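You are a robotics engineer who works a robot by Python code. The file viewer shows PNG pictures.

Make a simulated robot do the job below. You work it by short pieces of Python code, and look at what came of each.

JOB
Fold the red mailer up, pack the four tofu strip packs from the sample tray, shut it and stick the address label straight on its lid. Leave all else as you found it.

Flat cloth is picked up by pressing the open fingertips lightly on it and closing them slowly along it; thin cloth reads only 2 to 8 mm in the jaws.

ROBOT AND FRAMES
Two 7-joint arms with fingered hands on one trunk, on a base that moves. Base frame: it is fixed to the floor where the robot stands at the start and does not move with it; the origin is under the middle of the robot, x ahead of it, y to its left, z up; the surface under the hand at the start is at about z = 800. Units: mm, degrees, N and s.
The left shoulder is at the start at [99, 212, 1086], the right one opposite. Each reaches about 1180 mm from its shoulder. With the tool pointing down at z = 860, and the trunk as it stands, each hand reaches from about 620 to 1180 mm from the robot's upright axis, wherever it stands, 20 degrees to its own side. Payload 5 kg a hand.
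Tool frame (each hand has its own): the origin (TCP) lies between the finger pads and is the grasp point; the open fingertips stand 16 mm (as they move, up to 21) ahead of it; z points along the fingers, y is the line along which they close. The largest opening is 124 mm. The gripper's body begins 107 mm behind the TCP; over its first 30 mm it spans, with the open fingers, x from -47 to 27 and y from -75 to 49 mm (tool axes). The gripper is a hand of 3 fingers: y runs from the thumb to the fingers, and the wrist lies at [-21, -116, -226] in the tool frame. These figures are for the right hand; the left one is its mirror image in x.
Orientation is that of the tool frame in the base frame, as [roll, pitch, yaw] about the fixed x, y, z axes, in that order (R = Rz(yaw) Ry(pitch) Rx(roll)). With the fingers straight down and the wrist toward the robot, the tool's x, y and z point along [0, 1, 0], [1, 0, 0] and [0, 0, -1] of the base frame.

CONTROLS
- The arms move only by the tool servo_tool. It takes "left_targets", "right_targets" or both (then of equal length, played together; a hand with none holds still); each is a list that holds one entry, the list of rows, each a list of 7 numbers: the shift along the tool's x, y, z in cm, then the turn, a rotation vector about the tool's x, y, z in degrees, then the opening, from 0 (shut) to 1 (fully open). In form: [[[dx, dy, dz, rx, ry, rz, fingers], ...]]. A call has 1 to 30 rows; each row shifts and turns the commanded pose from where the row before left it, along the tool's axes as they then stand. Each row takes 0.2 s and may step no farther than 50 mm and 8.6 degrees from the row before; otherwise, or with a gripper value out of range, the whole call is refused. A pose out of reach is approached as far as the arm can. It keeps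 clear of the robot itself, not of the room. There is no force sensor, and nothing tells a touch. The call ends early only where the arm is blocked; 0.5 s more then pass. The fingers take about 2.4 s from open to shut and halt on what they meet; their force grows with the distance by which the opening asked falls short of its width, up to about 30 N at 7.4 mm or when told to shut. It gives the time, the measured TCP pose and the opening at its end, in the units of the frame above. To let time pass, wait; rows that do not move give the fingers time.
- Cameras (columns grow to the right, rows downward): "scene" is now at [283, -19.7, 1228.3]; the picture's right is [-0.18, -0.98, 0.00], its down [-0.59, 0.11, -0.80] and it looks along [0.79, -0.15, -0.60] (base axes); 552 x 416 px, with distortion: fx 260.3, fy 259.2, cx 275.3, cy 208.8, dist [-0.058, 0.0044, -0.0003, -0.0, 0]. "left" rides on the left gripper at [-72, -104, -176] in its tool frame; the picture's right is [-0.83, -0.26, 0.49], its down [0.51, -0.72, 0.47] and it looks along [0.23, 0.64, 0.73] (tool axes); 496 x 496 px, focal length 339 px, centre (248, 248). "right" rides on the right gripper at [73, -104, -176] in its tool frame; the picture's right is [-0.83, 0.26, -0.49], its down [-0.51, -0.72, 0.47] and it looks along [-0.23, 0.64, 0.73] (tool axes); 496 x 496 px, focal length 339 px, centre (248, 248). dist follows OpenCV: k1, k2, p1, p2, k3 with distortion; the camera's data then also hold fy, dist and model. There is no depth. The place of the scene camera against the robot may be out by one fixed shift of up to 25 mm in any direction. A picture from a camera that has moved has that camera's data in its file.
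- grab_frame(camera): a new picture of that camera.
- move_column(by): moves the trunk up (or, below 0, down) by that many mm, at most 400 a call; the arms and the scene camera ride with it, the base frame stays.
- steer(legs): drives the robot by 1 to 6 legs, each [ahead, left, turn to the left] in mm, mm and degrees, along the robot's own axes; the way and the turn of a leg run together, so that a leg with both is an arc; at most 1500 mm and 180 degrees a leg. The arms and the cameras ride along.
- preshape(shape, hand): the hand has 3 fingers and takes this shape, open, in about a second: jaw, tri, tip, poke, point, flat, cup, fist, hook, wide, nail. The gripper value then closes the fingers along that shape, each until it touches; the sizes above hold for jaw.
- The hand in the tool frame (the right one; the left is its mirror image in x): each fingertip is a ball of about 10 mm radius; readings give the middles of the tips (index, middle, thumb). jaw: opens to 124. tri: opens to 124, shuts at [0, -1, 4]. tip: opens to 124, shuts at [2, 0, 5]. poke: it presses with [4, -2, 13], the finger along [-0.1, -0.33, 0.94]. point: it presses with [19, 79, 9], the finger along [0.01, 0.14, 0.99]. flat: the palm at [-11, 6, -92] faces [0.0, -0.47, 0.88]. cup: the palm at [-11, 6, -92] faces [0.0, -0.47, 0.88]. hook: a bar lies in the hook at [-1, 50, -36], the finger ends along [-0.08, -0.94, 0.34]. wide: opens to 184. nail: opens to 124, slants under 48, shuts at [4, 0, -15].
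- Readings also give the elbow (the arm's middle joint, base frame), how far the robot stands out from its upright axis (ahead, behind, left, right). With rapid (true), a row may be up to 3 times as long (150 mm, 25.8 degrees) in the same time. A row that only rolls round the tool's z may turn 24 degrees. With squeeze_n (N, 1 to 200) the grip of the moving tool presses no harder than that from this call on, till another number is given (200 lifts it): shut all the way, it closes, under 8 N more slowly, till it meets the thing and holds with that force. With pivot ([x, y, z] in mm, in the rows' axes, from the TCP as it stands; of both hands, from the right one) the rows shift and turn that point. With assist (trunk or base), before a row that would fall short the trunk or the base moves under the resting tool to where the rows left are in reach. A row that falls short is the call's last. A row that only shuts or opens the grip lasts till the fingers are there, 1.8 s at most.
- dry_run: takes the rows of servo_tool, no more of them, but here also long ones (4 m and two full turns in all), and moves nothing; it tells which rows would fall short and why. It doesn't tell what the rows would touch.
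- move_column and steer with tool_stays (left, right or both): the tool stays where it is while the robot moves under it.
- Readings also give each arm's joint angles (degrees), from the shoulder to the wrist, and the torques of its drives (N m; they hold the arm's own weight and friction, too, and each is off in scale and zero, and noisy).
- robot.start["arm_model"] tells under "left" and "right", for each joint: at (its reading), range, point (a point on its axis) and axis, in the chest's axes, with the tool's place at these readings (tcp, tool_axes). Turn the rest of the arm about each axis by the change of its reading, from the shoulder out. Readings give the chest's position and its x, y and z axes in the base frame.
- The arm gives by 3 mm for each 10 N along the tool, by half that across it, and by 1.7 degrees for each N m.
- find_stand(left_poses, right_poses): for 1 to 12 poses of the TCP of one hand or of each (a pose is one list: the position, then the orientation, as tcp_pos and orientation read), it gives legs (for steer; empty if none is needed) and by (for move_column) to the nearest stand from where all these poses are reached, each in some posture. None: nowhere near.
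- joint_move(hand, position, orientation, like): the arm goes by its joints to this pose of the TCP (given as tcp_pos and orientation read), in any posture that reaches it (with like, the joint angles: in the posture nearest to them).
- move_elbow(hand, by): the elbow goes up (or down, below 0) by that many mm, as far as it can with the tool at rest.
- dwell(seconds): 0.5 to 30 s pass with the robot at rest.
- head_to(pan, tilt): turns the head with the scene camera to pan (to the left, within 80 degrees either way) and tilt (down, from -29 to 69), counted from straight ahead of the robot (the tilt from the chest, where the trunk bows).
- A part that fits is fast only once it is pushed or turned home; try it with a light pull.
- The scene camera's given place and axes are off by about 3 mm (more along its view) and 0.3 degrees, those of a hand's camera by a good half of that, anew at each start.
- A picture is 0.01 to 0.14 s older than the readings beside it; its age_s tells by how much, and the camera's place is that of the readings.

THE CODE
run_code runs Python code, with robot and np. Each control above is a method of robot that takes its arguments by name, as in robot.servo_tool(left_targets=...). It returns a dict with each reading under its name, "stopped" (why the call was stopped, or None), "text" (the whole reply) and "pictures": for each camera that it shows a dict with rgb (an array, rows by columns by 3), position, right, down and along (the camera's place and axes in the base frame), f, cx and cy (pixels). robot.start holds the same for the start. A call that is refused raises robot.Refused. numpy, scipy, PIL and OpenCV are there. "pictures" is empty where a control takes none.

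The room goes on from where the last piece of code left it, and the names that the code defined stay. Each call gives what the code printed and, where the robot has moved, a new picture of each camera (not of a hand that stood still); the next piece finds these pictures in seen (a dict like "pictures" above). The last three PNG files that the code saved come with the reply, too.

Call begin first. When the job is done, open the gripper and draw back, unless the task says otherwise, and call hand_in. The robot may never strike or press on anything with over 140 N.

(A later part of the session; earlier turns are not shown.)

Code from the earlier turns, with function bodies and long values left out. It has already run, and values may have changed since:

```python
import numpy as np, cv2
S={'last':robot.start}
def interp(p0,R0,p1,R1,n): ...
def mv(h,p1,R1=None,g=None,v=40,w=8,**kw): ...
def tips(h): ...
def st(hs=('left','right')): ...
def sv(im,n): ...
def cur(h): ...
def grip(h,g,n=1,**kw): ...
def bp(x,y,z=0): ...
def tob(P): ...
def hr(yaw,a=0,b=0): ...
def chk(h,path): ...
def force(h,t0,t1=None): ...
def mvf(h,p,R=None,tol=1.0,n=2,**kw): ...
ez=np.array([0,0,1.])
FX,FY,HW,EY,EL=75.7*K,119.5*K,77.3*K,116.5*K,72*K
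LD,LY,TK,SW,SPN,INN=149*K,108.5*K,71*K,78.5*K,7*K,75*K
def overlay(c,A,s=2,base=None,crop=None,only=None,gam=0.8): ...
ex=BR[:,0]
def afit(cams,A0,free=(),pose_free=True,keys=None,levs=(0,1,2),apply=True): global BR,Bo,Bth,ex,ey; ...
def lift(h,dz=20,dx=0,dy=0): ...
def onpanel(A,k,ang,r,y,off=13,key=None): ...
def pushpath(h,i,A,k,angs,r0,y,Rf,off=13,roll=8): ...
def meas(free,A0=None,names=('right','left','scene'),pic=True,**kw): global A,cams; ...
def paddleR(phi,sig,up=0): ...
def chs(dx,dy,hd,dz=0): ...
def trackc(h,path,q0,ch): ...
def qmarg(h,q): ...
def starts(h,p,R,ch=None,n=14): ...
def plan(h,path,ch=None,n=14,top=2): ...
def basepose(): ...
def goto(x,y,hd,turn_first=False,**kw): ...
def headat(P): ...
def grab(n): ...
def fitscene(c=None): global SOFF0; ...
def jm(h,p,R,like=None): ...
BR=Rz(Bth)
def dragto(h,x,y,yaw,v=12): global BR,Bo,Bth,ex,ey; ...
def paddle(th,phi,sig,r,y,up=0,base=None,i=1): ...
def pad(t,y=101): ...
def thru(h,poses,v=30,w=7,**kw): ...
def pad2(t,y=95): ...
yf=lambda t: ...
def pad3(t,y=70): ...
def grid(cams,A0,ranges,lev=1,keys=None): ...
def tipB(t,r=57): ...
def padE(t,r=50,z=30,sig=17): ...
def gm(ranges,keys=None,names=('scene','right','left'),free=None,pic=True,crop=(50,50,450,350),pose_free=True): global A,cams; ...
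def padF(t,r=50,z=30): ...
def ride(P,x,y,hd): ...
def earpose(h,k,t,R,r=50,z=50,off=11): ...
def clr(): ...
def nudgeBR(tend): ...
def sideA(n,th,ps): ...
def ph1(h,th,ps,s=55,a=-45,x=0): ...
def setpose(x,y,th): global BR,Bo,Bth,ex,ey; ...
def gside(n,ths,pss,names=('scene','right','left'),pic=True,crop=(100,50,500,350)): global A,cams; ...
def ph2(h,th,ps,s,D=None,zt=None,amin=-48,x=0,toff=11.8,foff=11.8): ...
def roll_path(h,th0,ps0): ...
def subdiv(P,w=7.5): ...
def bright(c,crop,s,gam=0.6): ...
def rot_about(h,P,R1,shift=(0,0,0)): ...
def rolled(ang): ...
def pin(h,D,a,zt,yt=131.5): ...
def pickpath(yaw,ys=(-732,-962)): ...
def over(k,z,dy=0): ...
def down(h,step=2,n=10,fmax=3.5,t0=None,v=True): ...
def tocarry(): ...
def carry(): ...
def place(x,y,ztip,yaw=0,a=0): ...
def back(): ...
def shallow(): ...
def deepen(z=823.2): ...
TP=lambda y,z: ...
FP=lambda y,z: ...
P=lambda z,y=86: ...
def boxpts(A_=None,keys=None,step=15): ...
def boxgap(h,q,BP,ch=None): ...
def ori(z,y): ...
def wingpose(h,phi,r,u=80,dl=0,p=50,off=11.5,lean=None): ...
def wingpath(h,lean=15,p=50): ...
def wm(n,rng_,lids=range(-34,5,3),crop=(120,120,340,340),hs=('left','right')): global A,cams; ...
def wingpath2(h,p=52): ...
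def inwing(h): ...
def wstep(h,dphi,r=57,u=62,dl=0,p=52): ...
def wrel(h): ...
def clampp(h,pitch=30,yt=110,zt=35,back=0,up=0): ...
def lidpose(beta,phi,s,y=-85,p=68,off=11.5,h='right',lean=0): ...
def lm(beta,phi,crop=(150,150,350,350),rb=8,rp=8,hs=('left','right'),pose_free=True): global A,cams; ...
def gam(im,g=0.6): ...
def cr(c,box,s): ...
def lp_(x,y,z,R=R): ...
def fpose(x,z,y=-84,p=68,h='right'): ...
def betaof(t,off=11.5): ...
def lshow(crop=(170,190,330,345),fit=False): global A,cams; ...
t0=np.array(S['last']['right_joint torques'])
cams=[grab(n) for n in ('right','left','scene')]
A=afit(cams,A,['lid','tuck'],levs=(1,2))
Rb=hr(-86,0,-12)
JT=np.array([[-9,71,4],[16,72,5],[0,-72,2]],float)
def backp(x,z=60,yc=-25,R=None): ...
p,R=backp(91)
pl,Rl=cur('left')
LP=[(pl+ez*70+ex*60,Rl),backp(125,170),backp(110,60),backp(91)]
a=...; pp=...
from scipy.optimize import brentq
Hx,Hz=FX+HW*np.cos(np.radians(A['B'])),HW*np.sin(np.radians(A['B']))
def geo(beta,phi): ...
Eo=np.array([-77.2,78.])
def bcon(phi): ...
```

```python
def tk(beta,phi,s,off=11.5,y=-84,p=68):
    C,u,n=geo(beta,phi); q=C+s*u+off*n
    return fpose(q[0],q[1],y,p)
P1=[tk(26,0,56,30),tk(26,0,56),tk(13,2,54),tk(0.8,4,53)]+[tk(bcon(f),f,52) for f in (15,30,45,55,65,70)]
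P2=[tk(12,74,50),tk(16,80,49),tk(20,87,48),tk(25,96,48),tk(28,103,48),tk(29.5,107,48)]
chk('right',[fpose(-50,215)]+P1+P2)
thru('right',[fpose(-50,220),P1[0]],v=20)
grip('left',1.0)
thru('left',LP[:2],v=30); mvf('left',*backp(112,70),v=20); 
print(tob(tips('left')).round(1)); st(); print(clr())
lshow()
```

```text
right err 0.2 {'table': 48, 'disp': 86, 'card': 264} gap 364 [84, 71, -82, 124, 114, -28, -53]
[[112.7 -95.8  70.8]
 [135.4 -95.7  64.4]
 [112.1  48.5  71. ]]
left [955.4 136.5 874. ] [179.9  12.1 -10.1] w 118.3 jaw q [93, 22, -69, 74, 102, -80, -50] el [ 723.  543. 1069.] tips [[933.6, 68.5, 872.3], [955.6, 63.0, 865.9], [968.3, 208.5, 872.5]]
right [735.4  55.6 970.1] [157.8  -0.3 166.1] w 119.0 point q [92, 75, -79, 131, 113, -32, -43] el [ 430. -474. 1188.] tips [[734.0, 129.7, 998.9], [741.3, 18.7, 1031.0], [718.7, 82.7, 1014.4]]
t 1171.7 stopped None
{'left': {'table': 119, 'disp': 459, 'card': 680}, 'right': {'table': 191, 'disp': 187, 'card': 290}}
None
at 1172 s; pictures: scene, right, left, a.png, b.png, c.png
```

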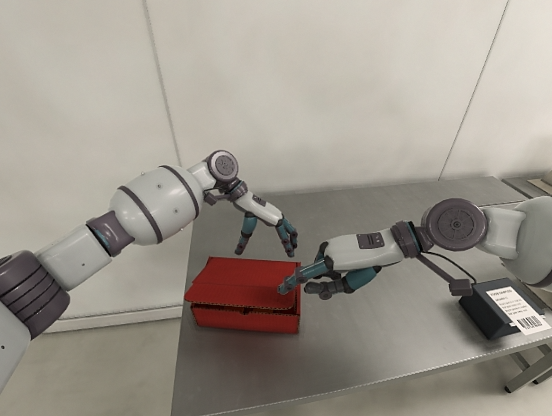

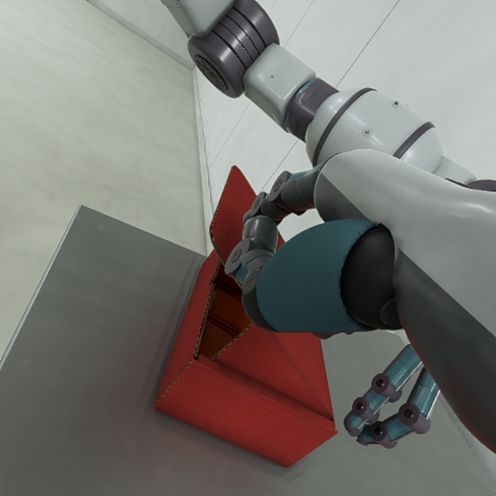

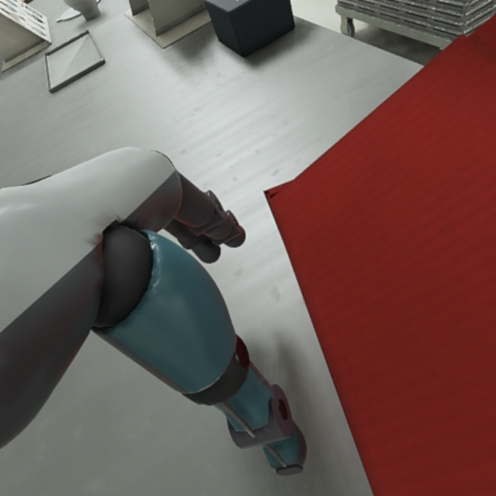

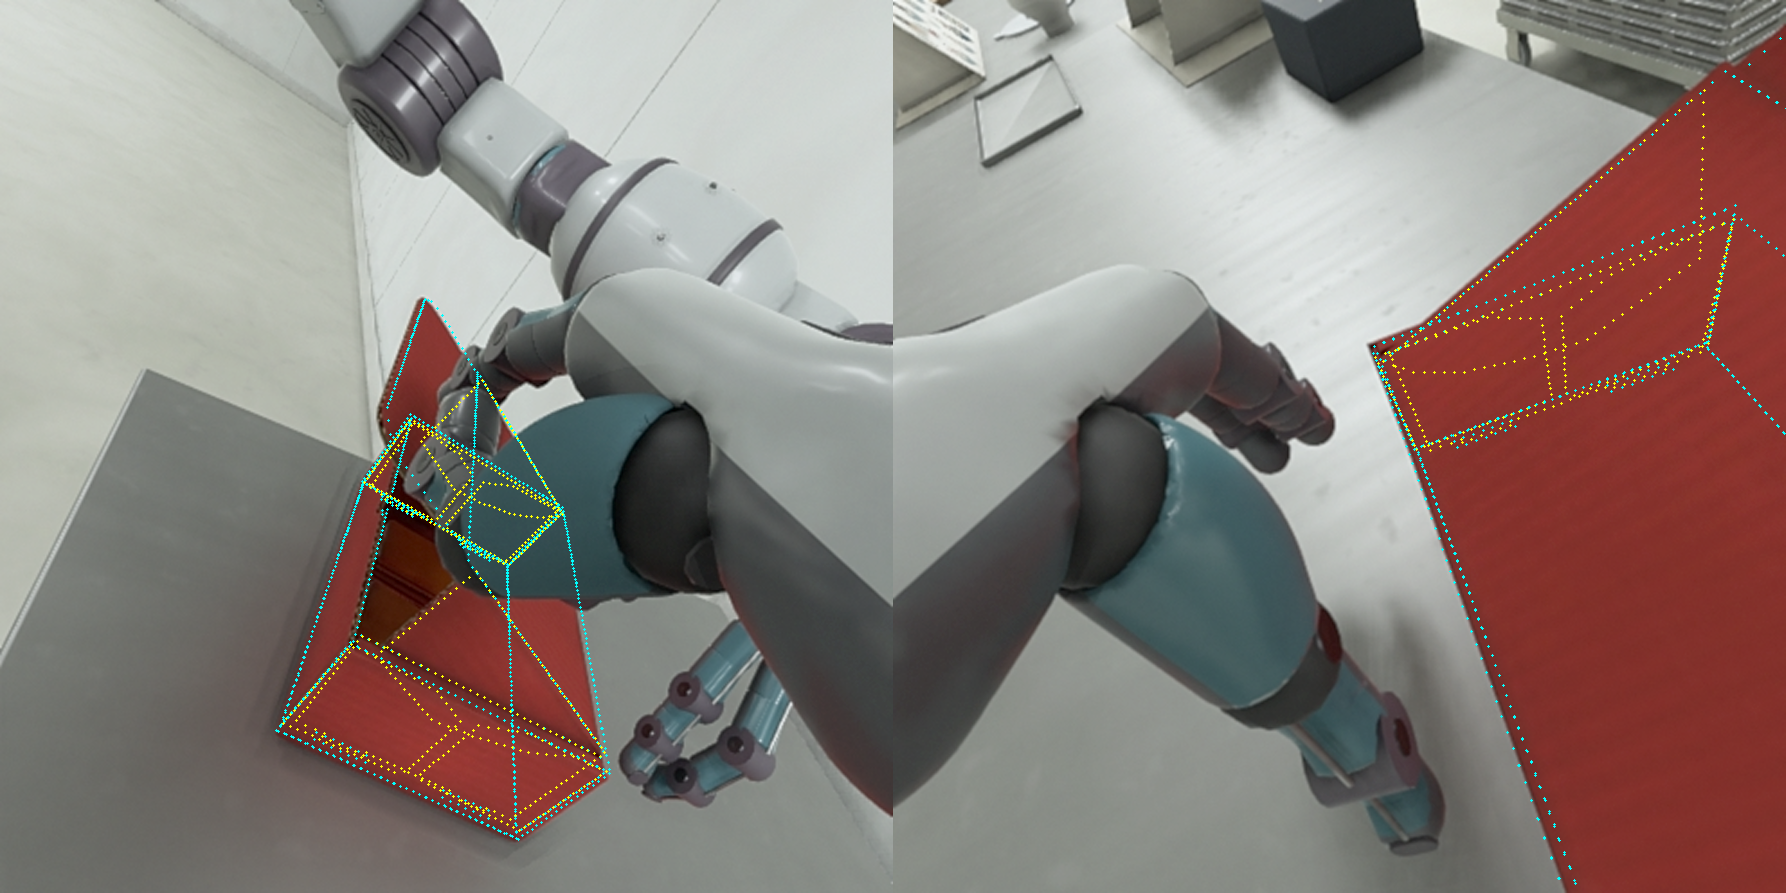

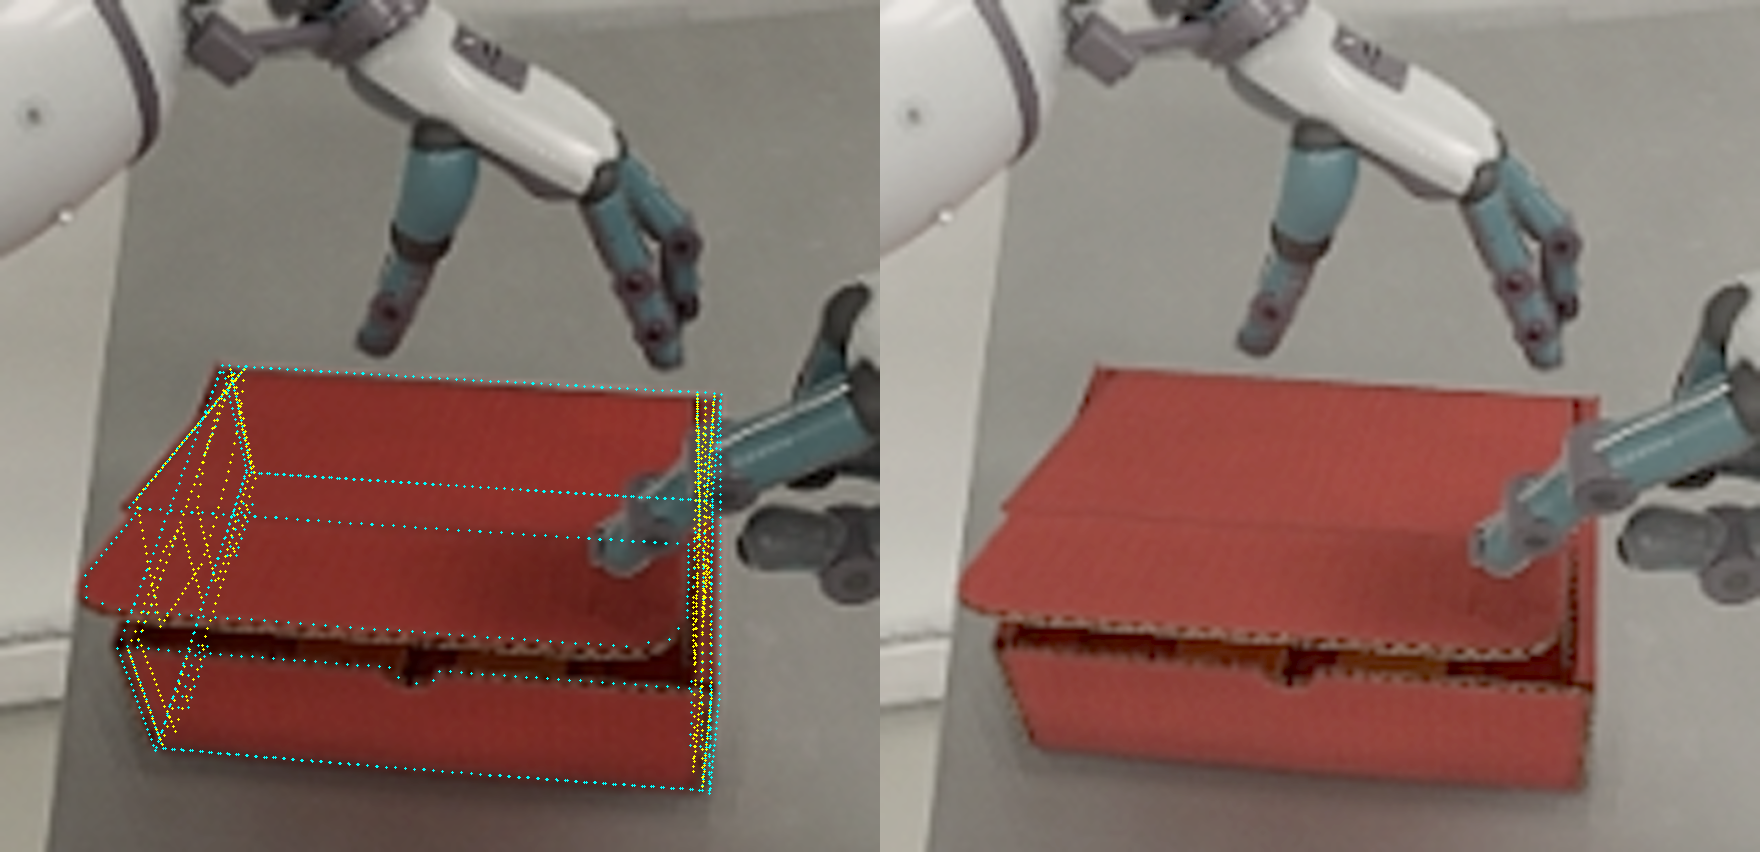

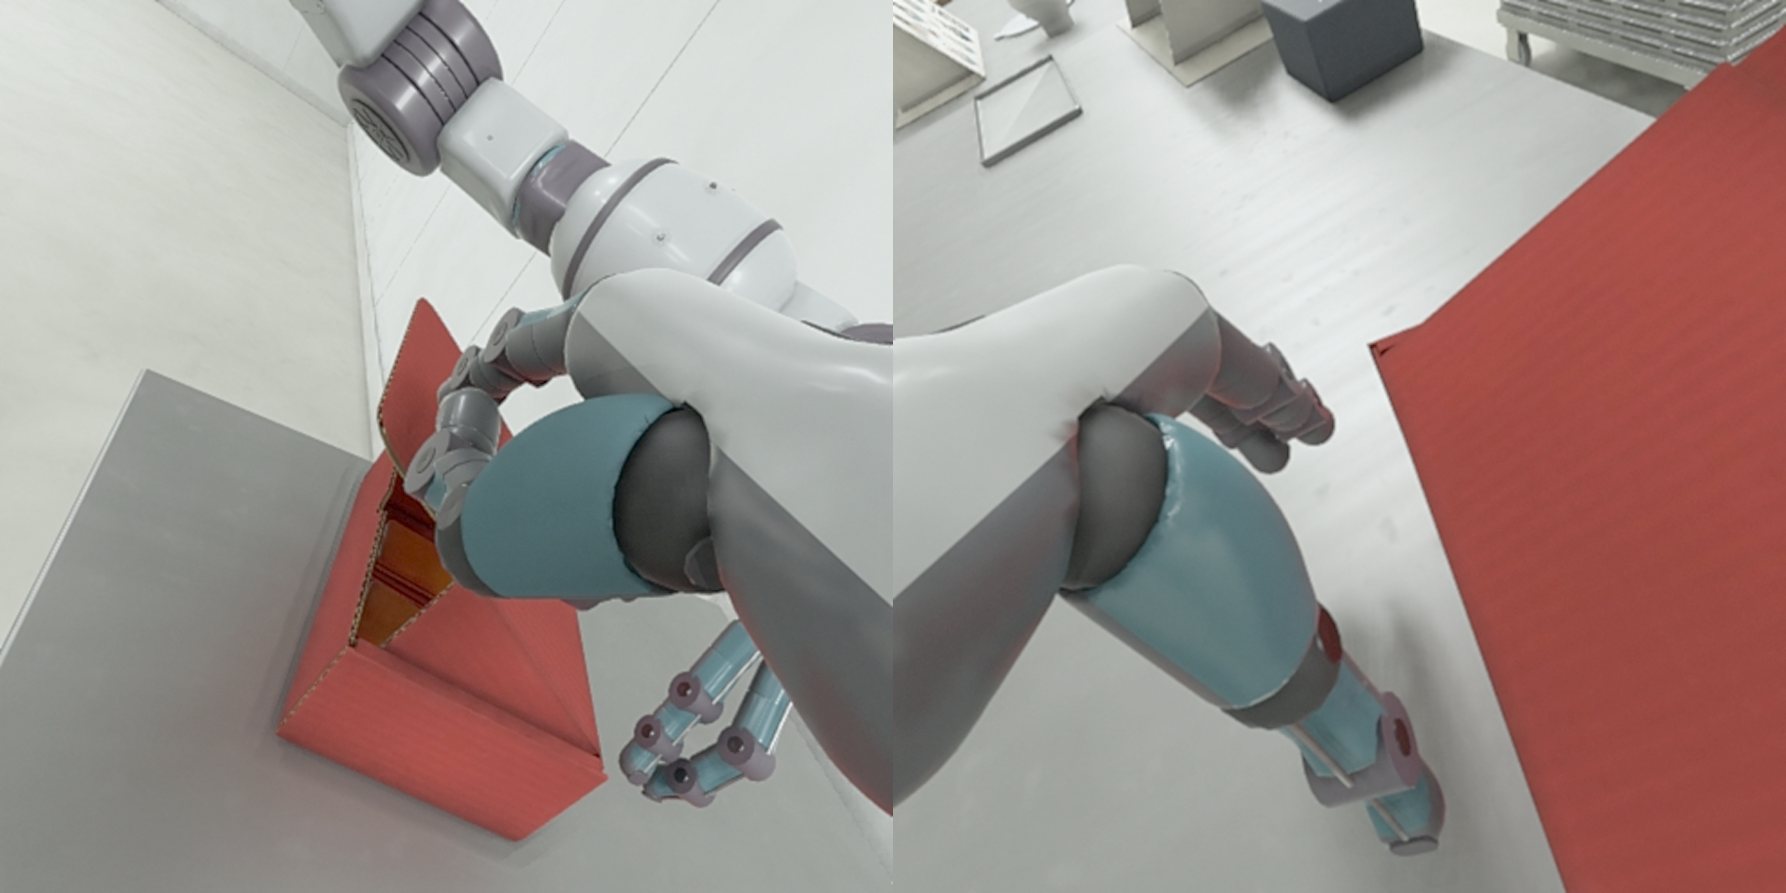

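```python
mvf('left',*backp(96,62),v=10); mv('left',*backp(90,62),v=3)
print(tob(tips('left')).round(1))
tR=np.array(S['last']['right_joint torques']); tL=np.array(S['last']['left_joint torques'])
def rep():
    print('R',tob(tips('right'))[[0,2]].round(1).tolist(),(force('right',tR)@BR).round(1),'L',tob(tips('left'))[[0,2]].round(1).tolist(),(force('left',tL)@BR).round(1))
thru('right',P1[1:4],v=6); rep()
thru('right',P1[4:6],v=4); rep()
A['B']=89; A['lid']=180-A['B']-bcon(30); A['tuck']=30
lshow(crop=(170,200,330,355))
```

```text
[[ 90.5 -95.3  60.3]
 [113.2 -95.3  54.1]
 [ 90.1  48.9  60.6]]
R [[-129.0, -85.2, 91.7], [-131.9, -134.6, 104.9]] [ 1.1 -0.   2.2] L [[90.2, -95.9, 61.4], [89.9, 48.4, 62.1]] [ 0.1 -0.3  0.3]
R [[-126.3, -85.4, 73.5], [-130.0, -134.7, 87.7]] [-0.5 -0.2  7.2] L [[89.9, -96.1, 61.4], [89.7, 48.1, 62.4]] [-0.5 -0.3  0.3]
at 1181 s; pictures: scene, right, left, a.png, b.png, c.png
```

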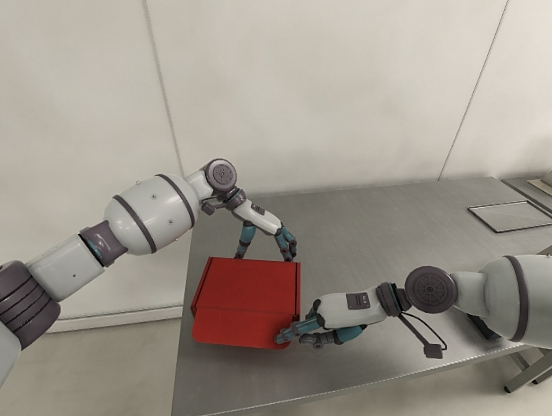

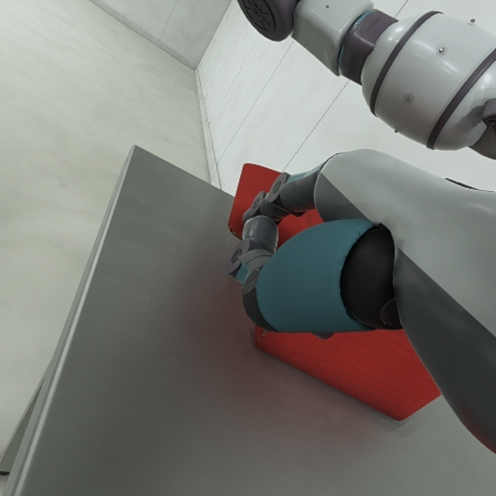

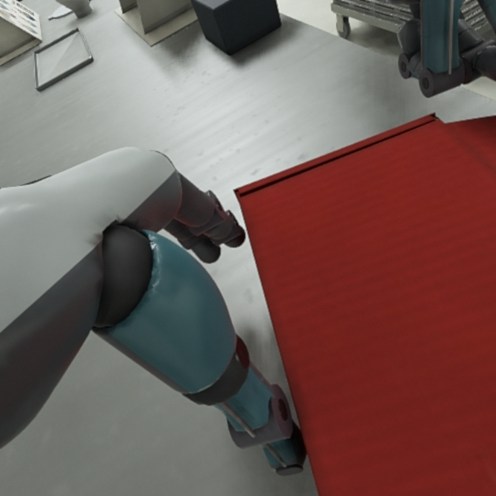

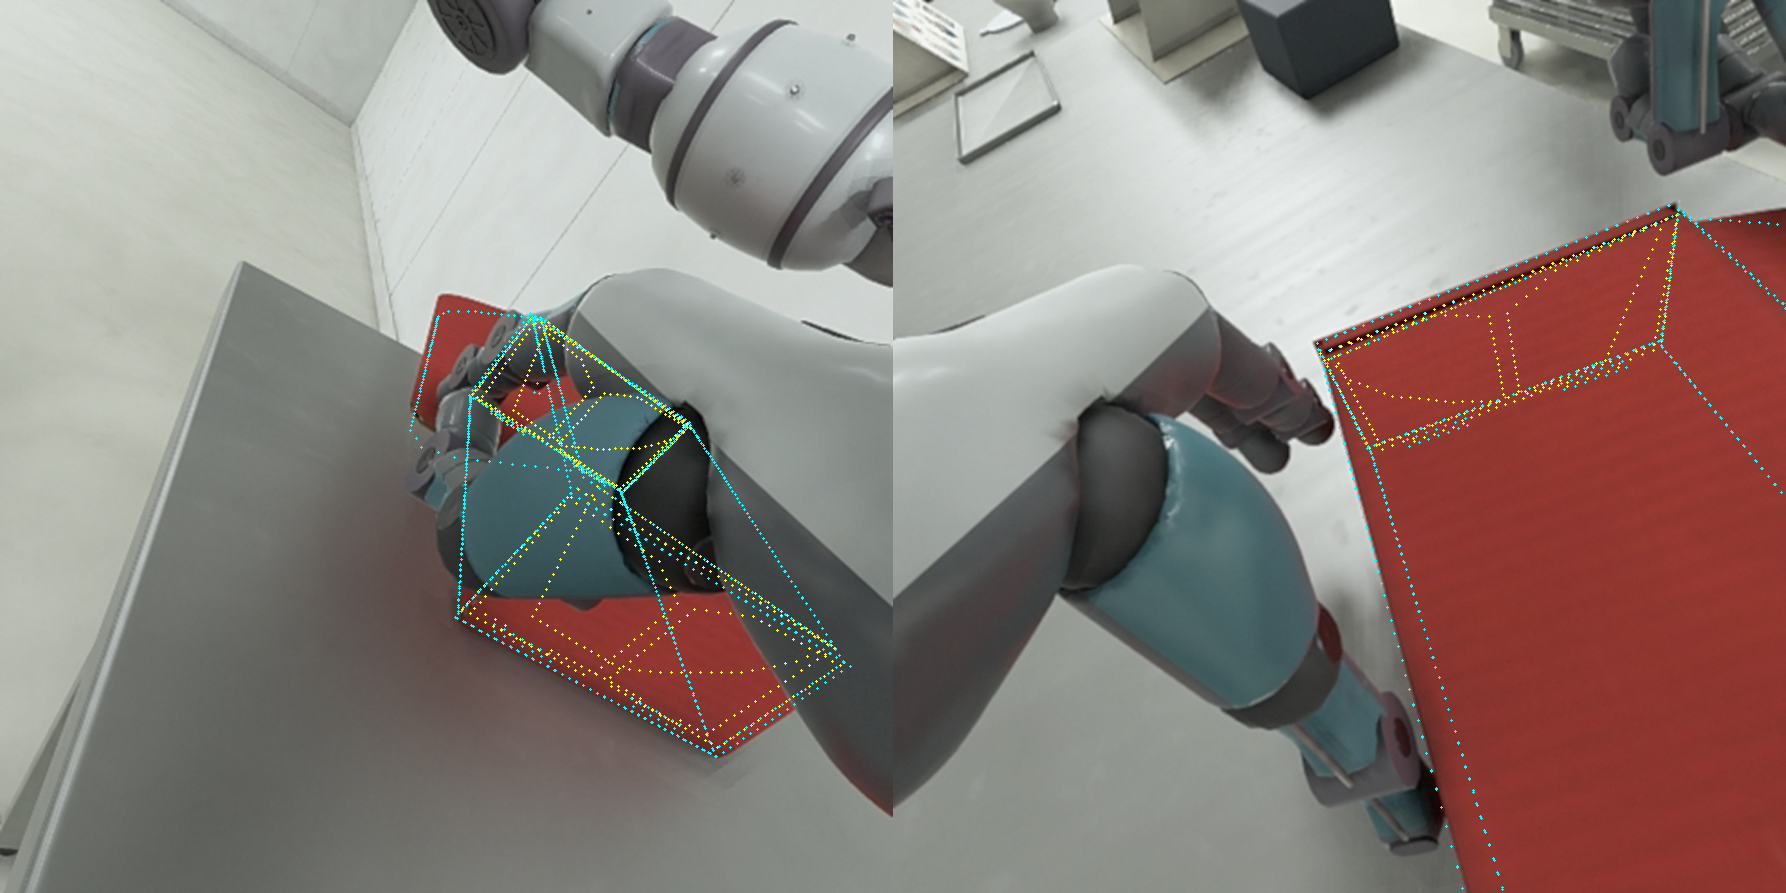

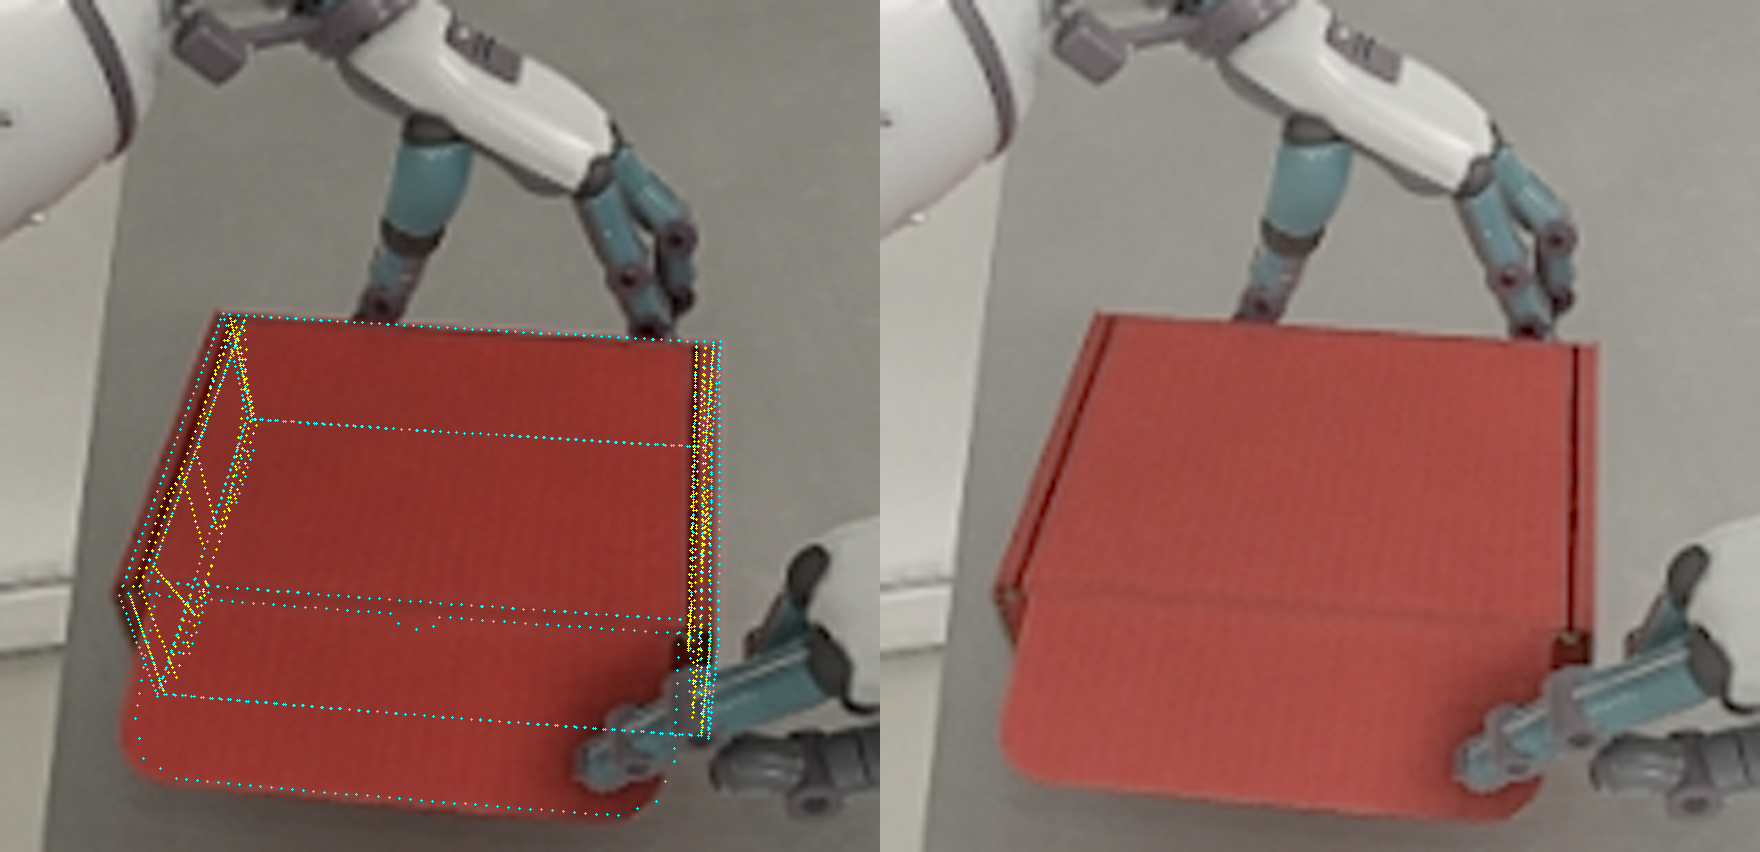

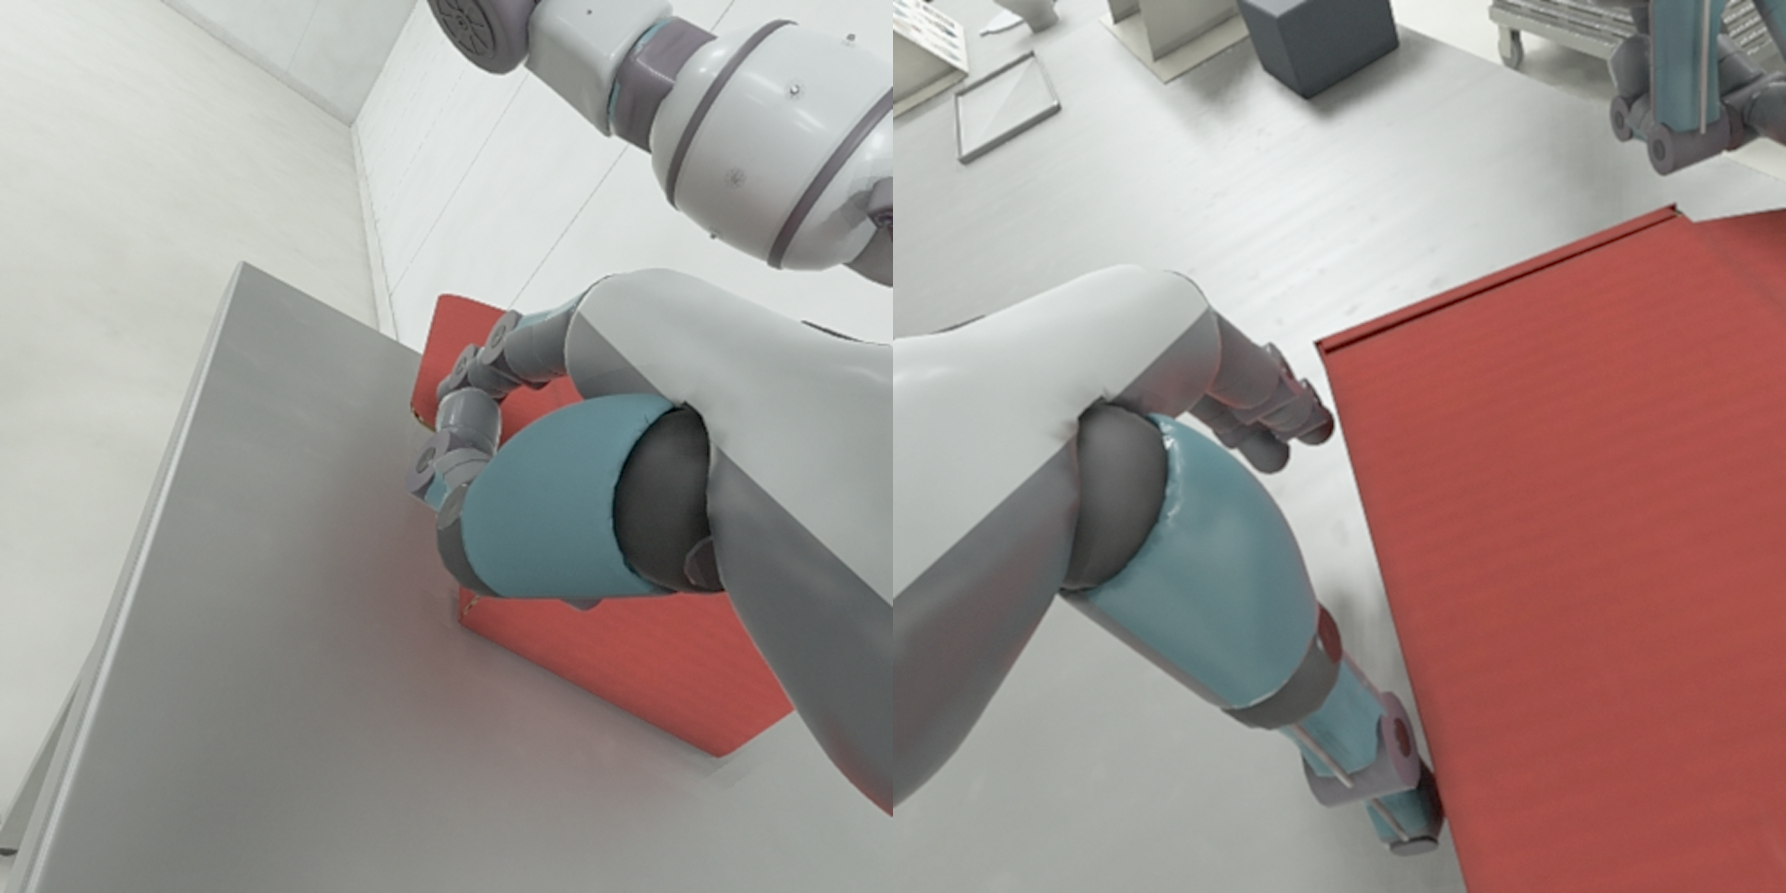

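```python
def ikt(t,s=None):
    # (beta,phi,s) of a ball centre, assuming the tuck leans on the wall edge
    f=lambda phi:(np.array([t[0],t[2]])-geo(bcon(phi),phi)[0])@geo(bcon(phi),phi)[2]-11.5
    phi=brentq(f,0,95); b=bcon(phi); C,u,n=geo(b,phi); return round(b,1),round(phi,1),round((np.array([t[0],t[2]])-C)@u,1)
Hx,Hz=78.0,77.9
for e in P1[6:9]:
    mv('right',*e,v=3); rep(); print(ikt(tob(tips('right')[0])))
b,f,s=ikt(tob(tips('right')[0]))
A['lid']=180-A['B']-b; A['tuck']=f
print(clr())
lshow(crop=(170,200,330,355))
```

```text
R [[-123.1, -83.3, 64.7], [-126.9, -134.5, 77.9]] [-2.   3.3  5.1] L [[89.7, -95.9, 61.7], [89.4, 48.3, 62.4]] [-0.7 -0.9 -0.6]
(1.9, 33.8, np.float64(52.9))
R [[-117.4, -83.7, 59.1], [-120.3, -133.5, 73.8]] [-1.7  3.2  4.1] L [[89.9, -95.9, 61.6], [90.4, 47.3, 61.2]] [-0.5 -0.5 -0.9]
(2.6, 44.8, np.float64(50.8))
R [[-112.7, -84.8, 57.3], [-115.6, -132.7, 73.9]] [-2.4  3.4  2.9] L [[90.7, -95.2, 60.5], [89.2, 49.2, 61.9]] [2.6 0.1 0.3]
(3.2, 51.8, np.float64(48.6))
{'left': {'table': 112, 'disp': 458, 'card': 684}, 'right': {'table': 51, 'disp': 87, 'card': 268}}
None
at 1185 s; pictures: scene, right, a.png, b.png, c.png
```

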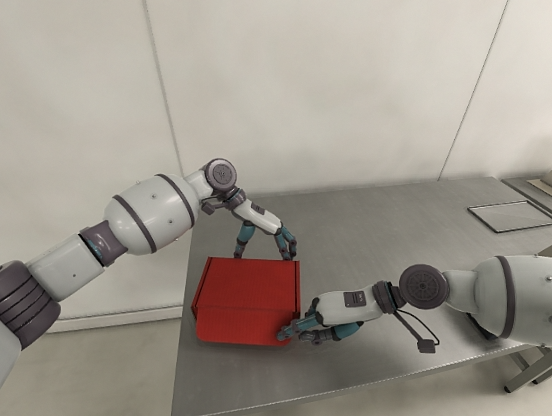

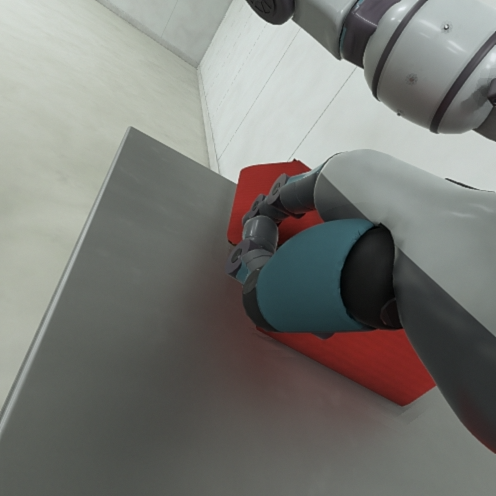

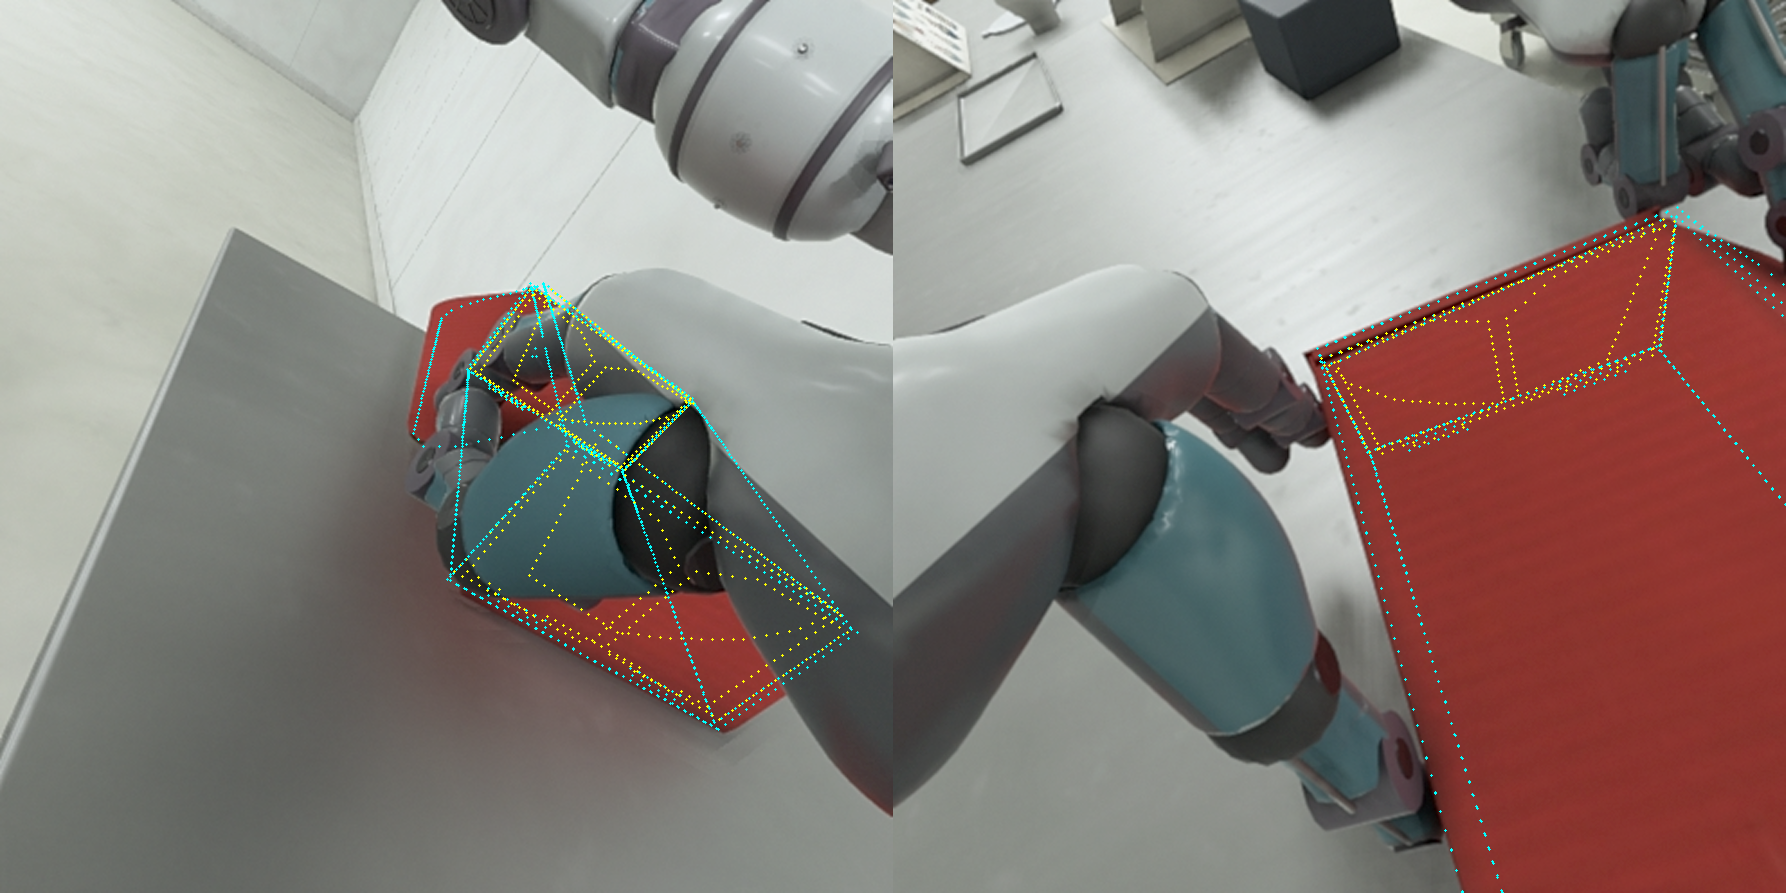

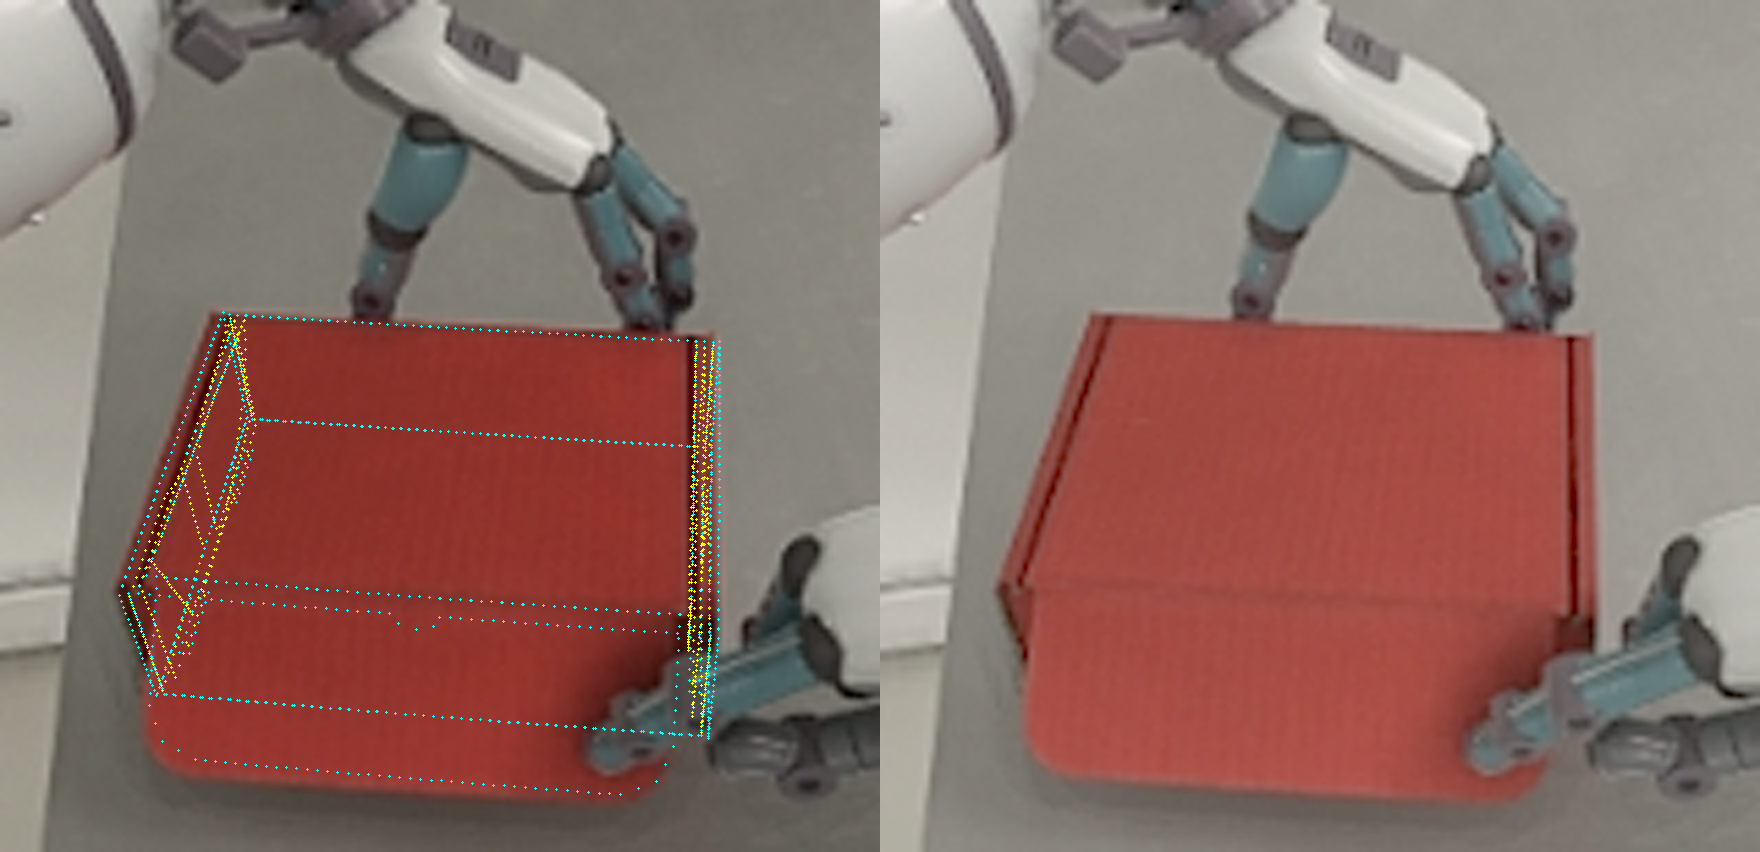

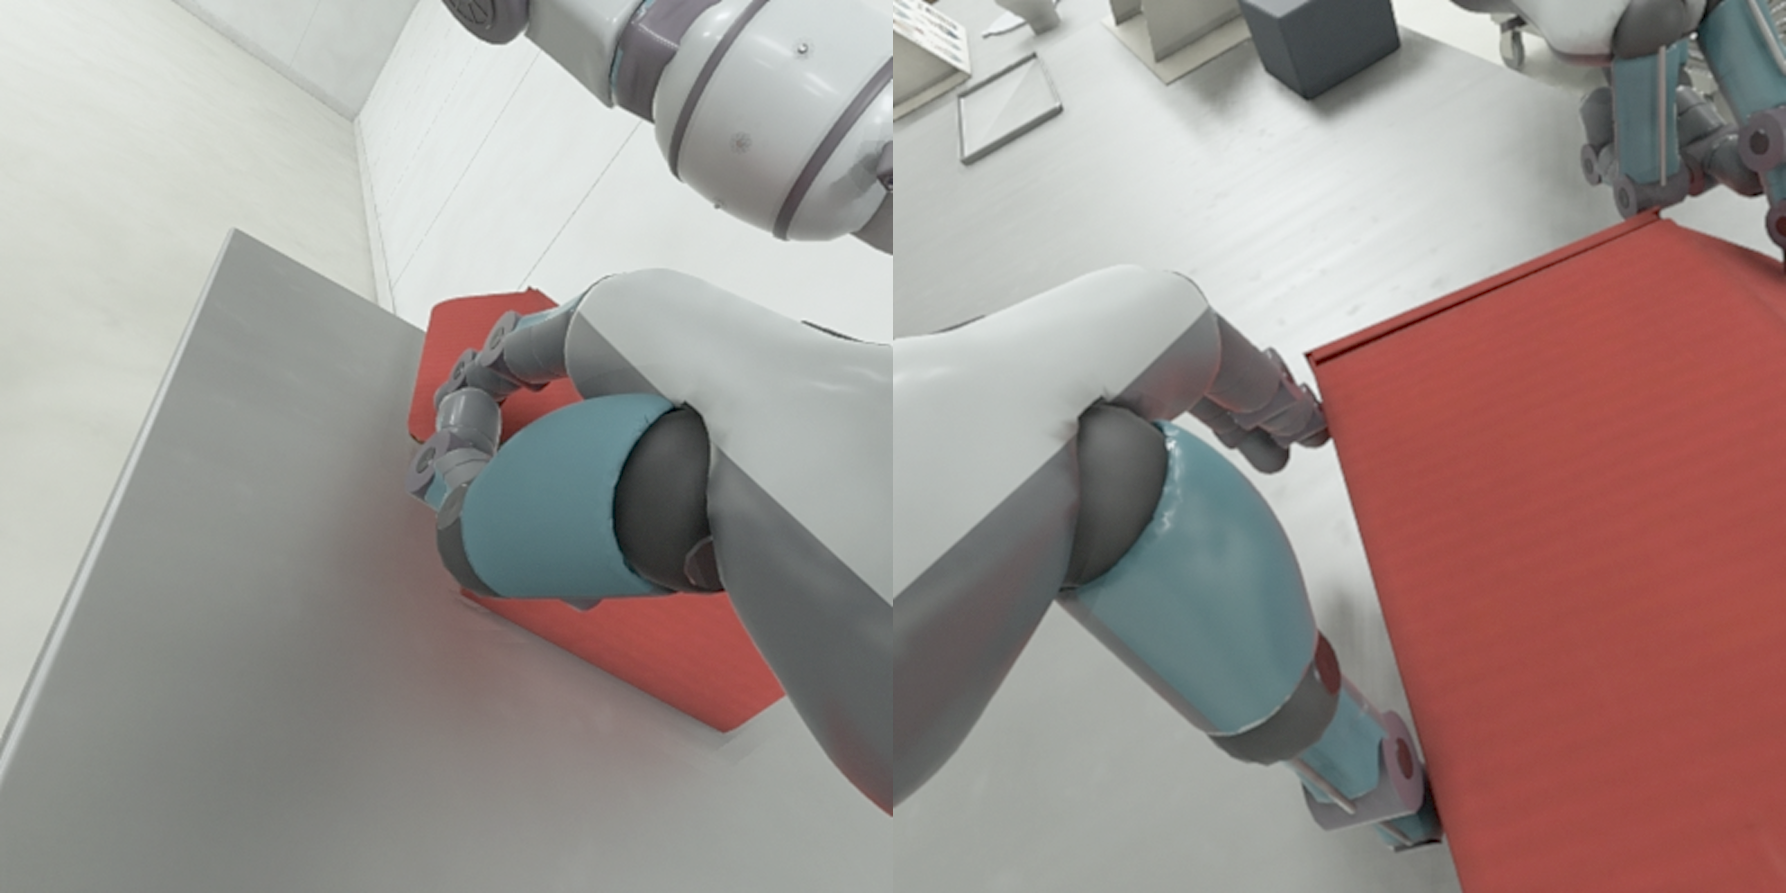

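```python
A['tuck']=47; A['lid']=180-A['B']-2.8
A=afit(cams,A,['tuck'],levs=(1,2))
print(tob(tips('left')).round(1), ikt(tob(tips('right')[0])))
sv(np.hstack([overlay(c,A,1.8) for c in cams[:2]]),'a.png')
sv(overlay(cams[2],A,5.5,crop=(170,200,330,355)),'b.png')
```

```text
shift [ 1.4 -1.4  1.2] {'tuck': 42.9} score 954
Bo [849.2 187.6 801.5] -13.0
[[ 87.  -96.1  60.5]
 [109.4 -97.   55.1]
 [ 88.6  48.4  61.9]] (2.8, 48.0, np.float64(50.9))
at 1185 s; pictures: a.png, b.png
```

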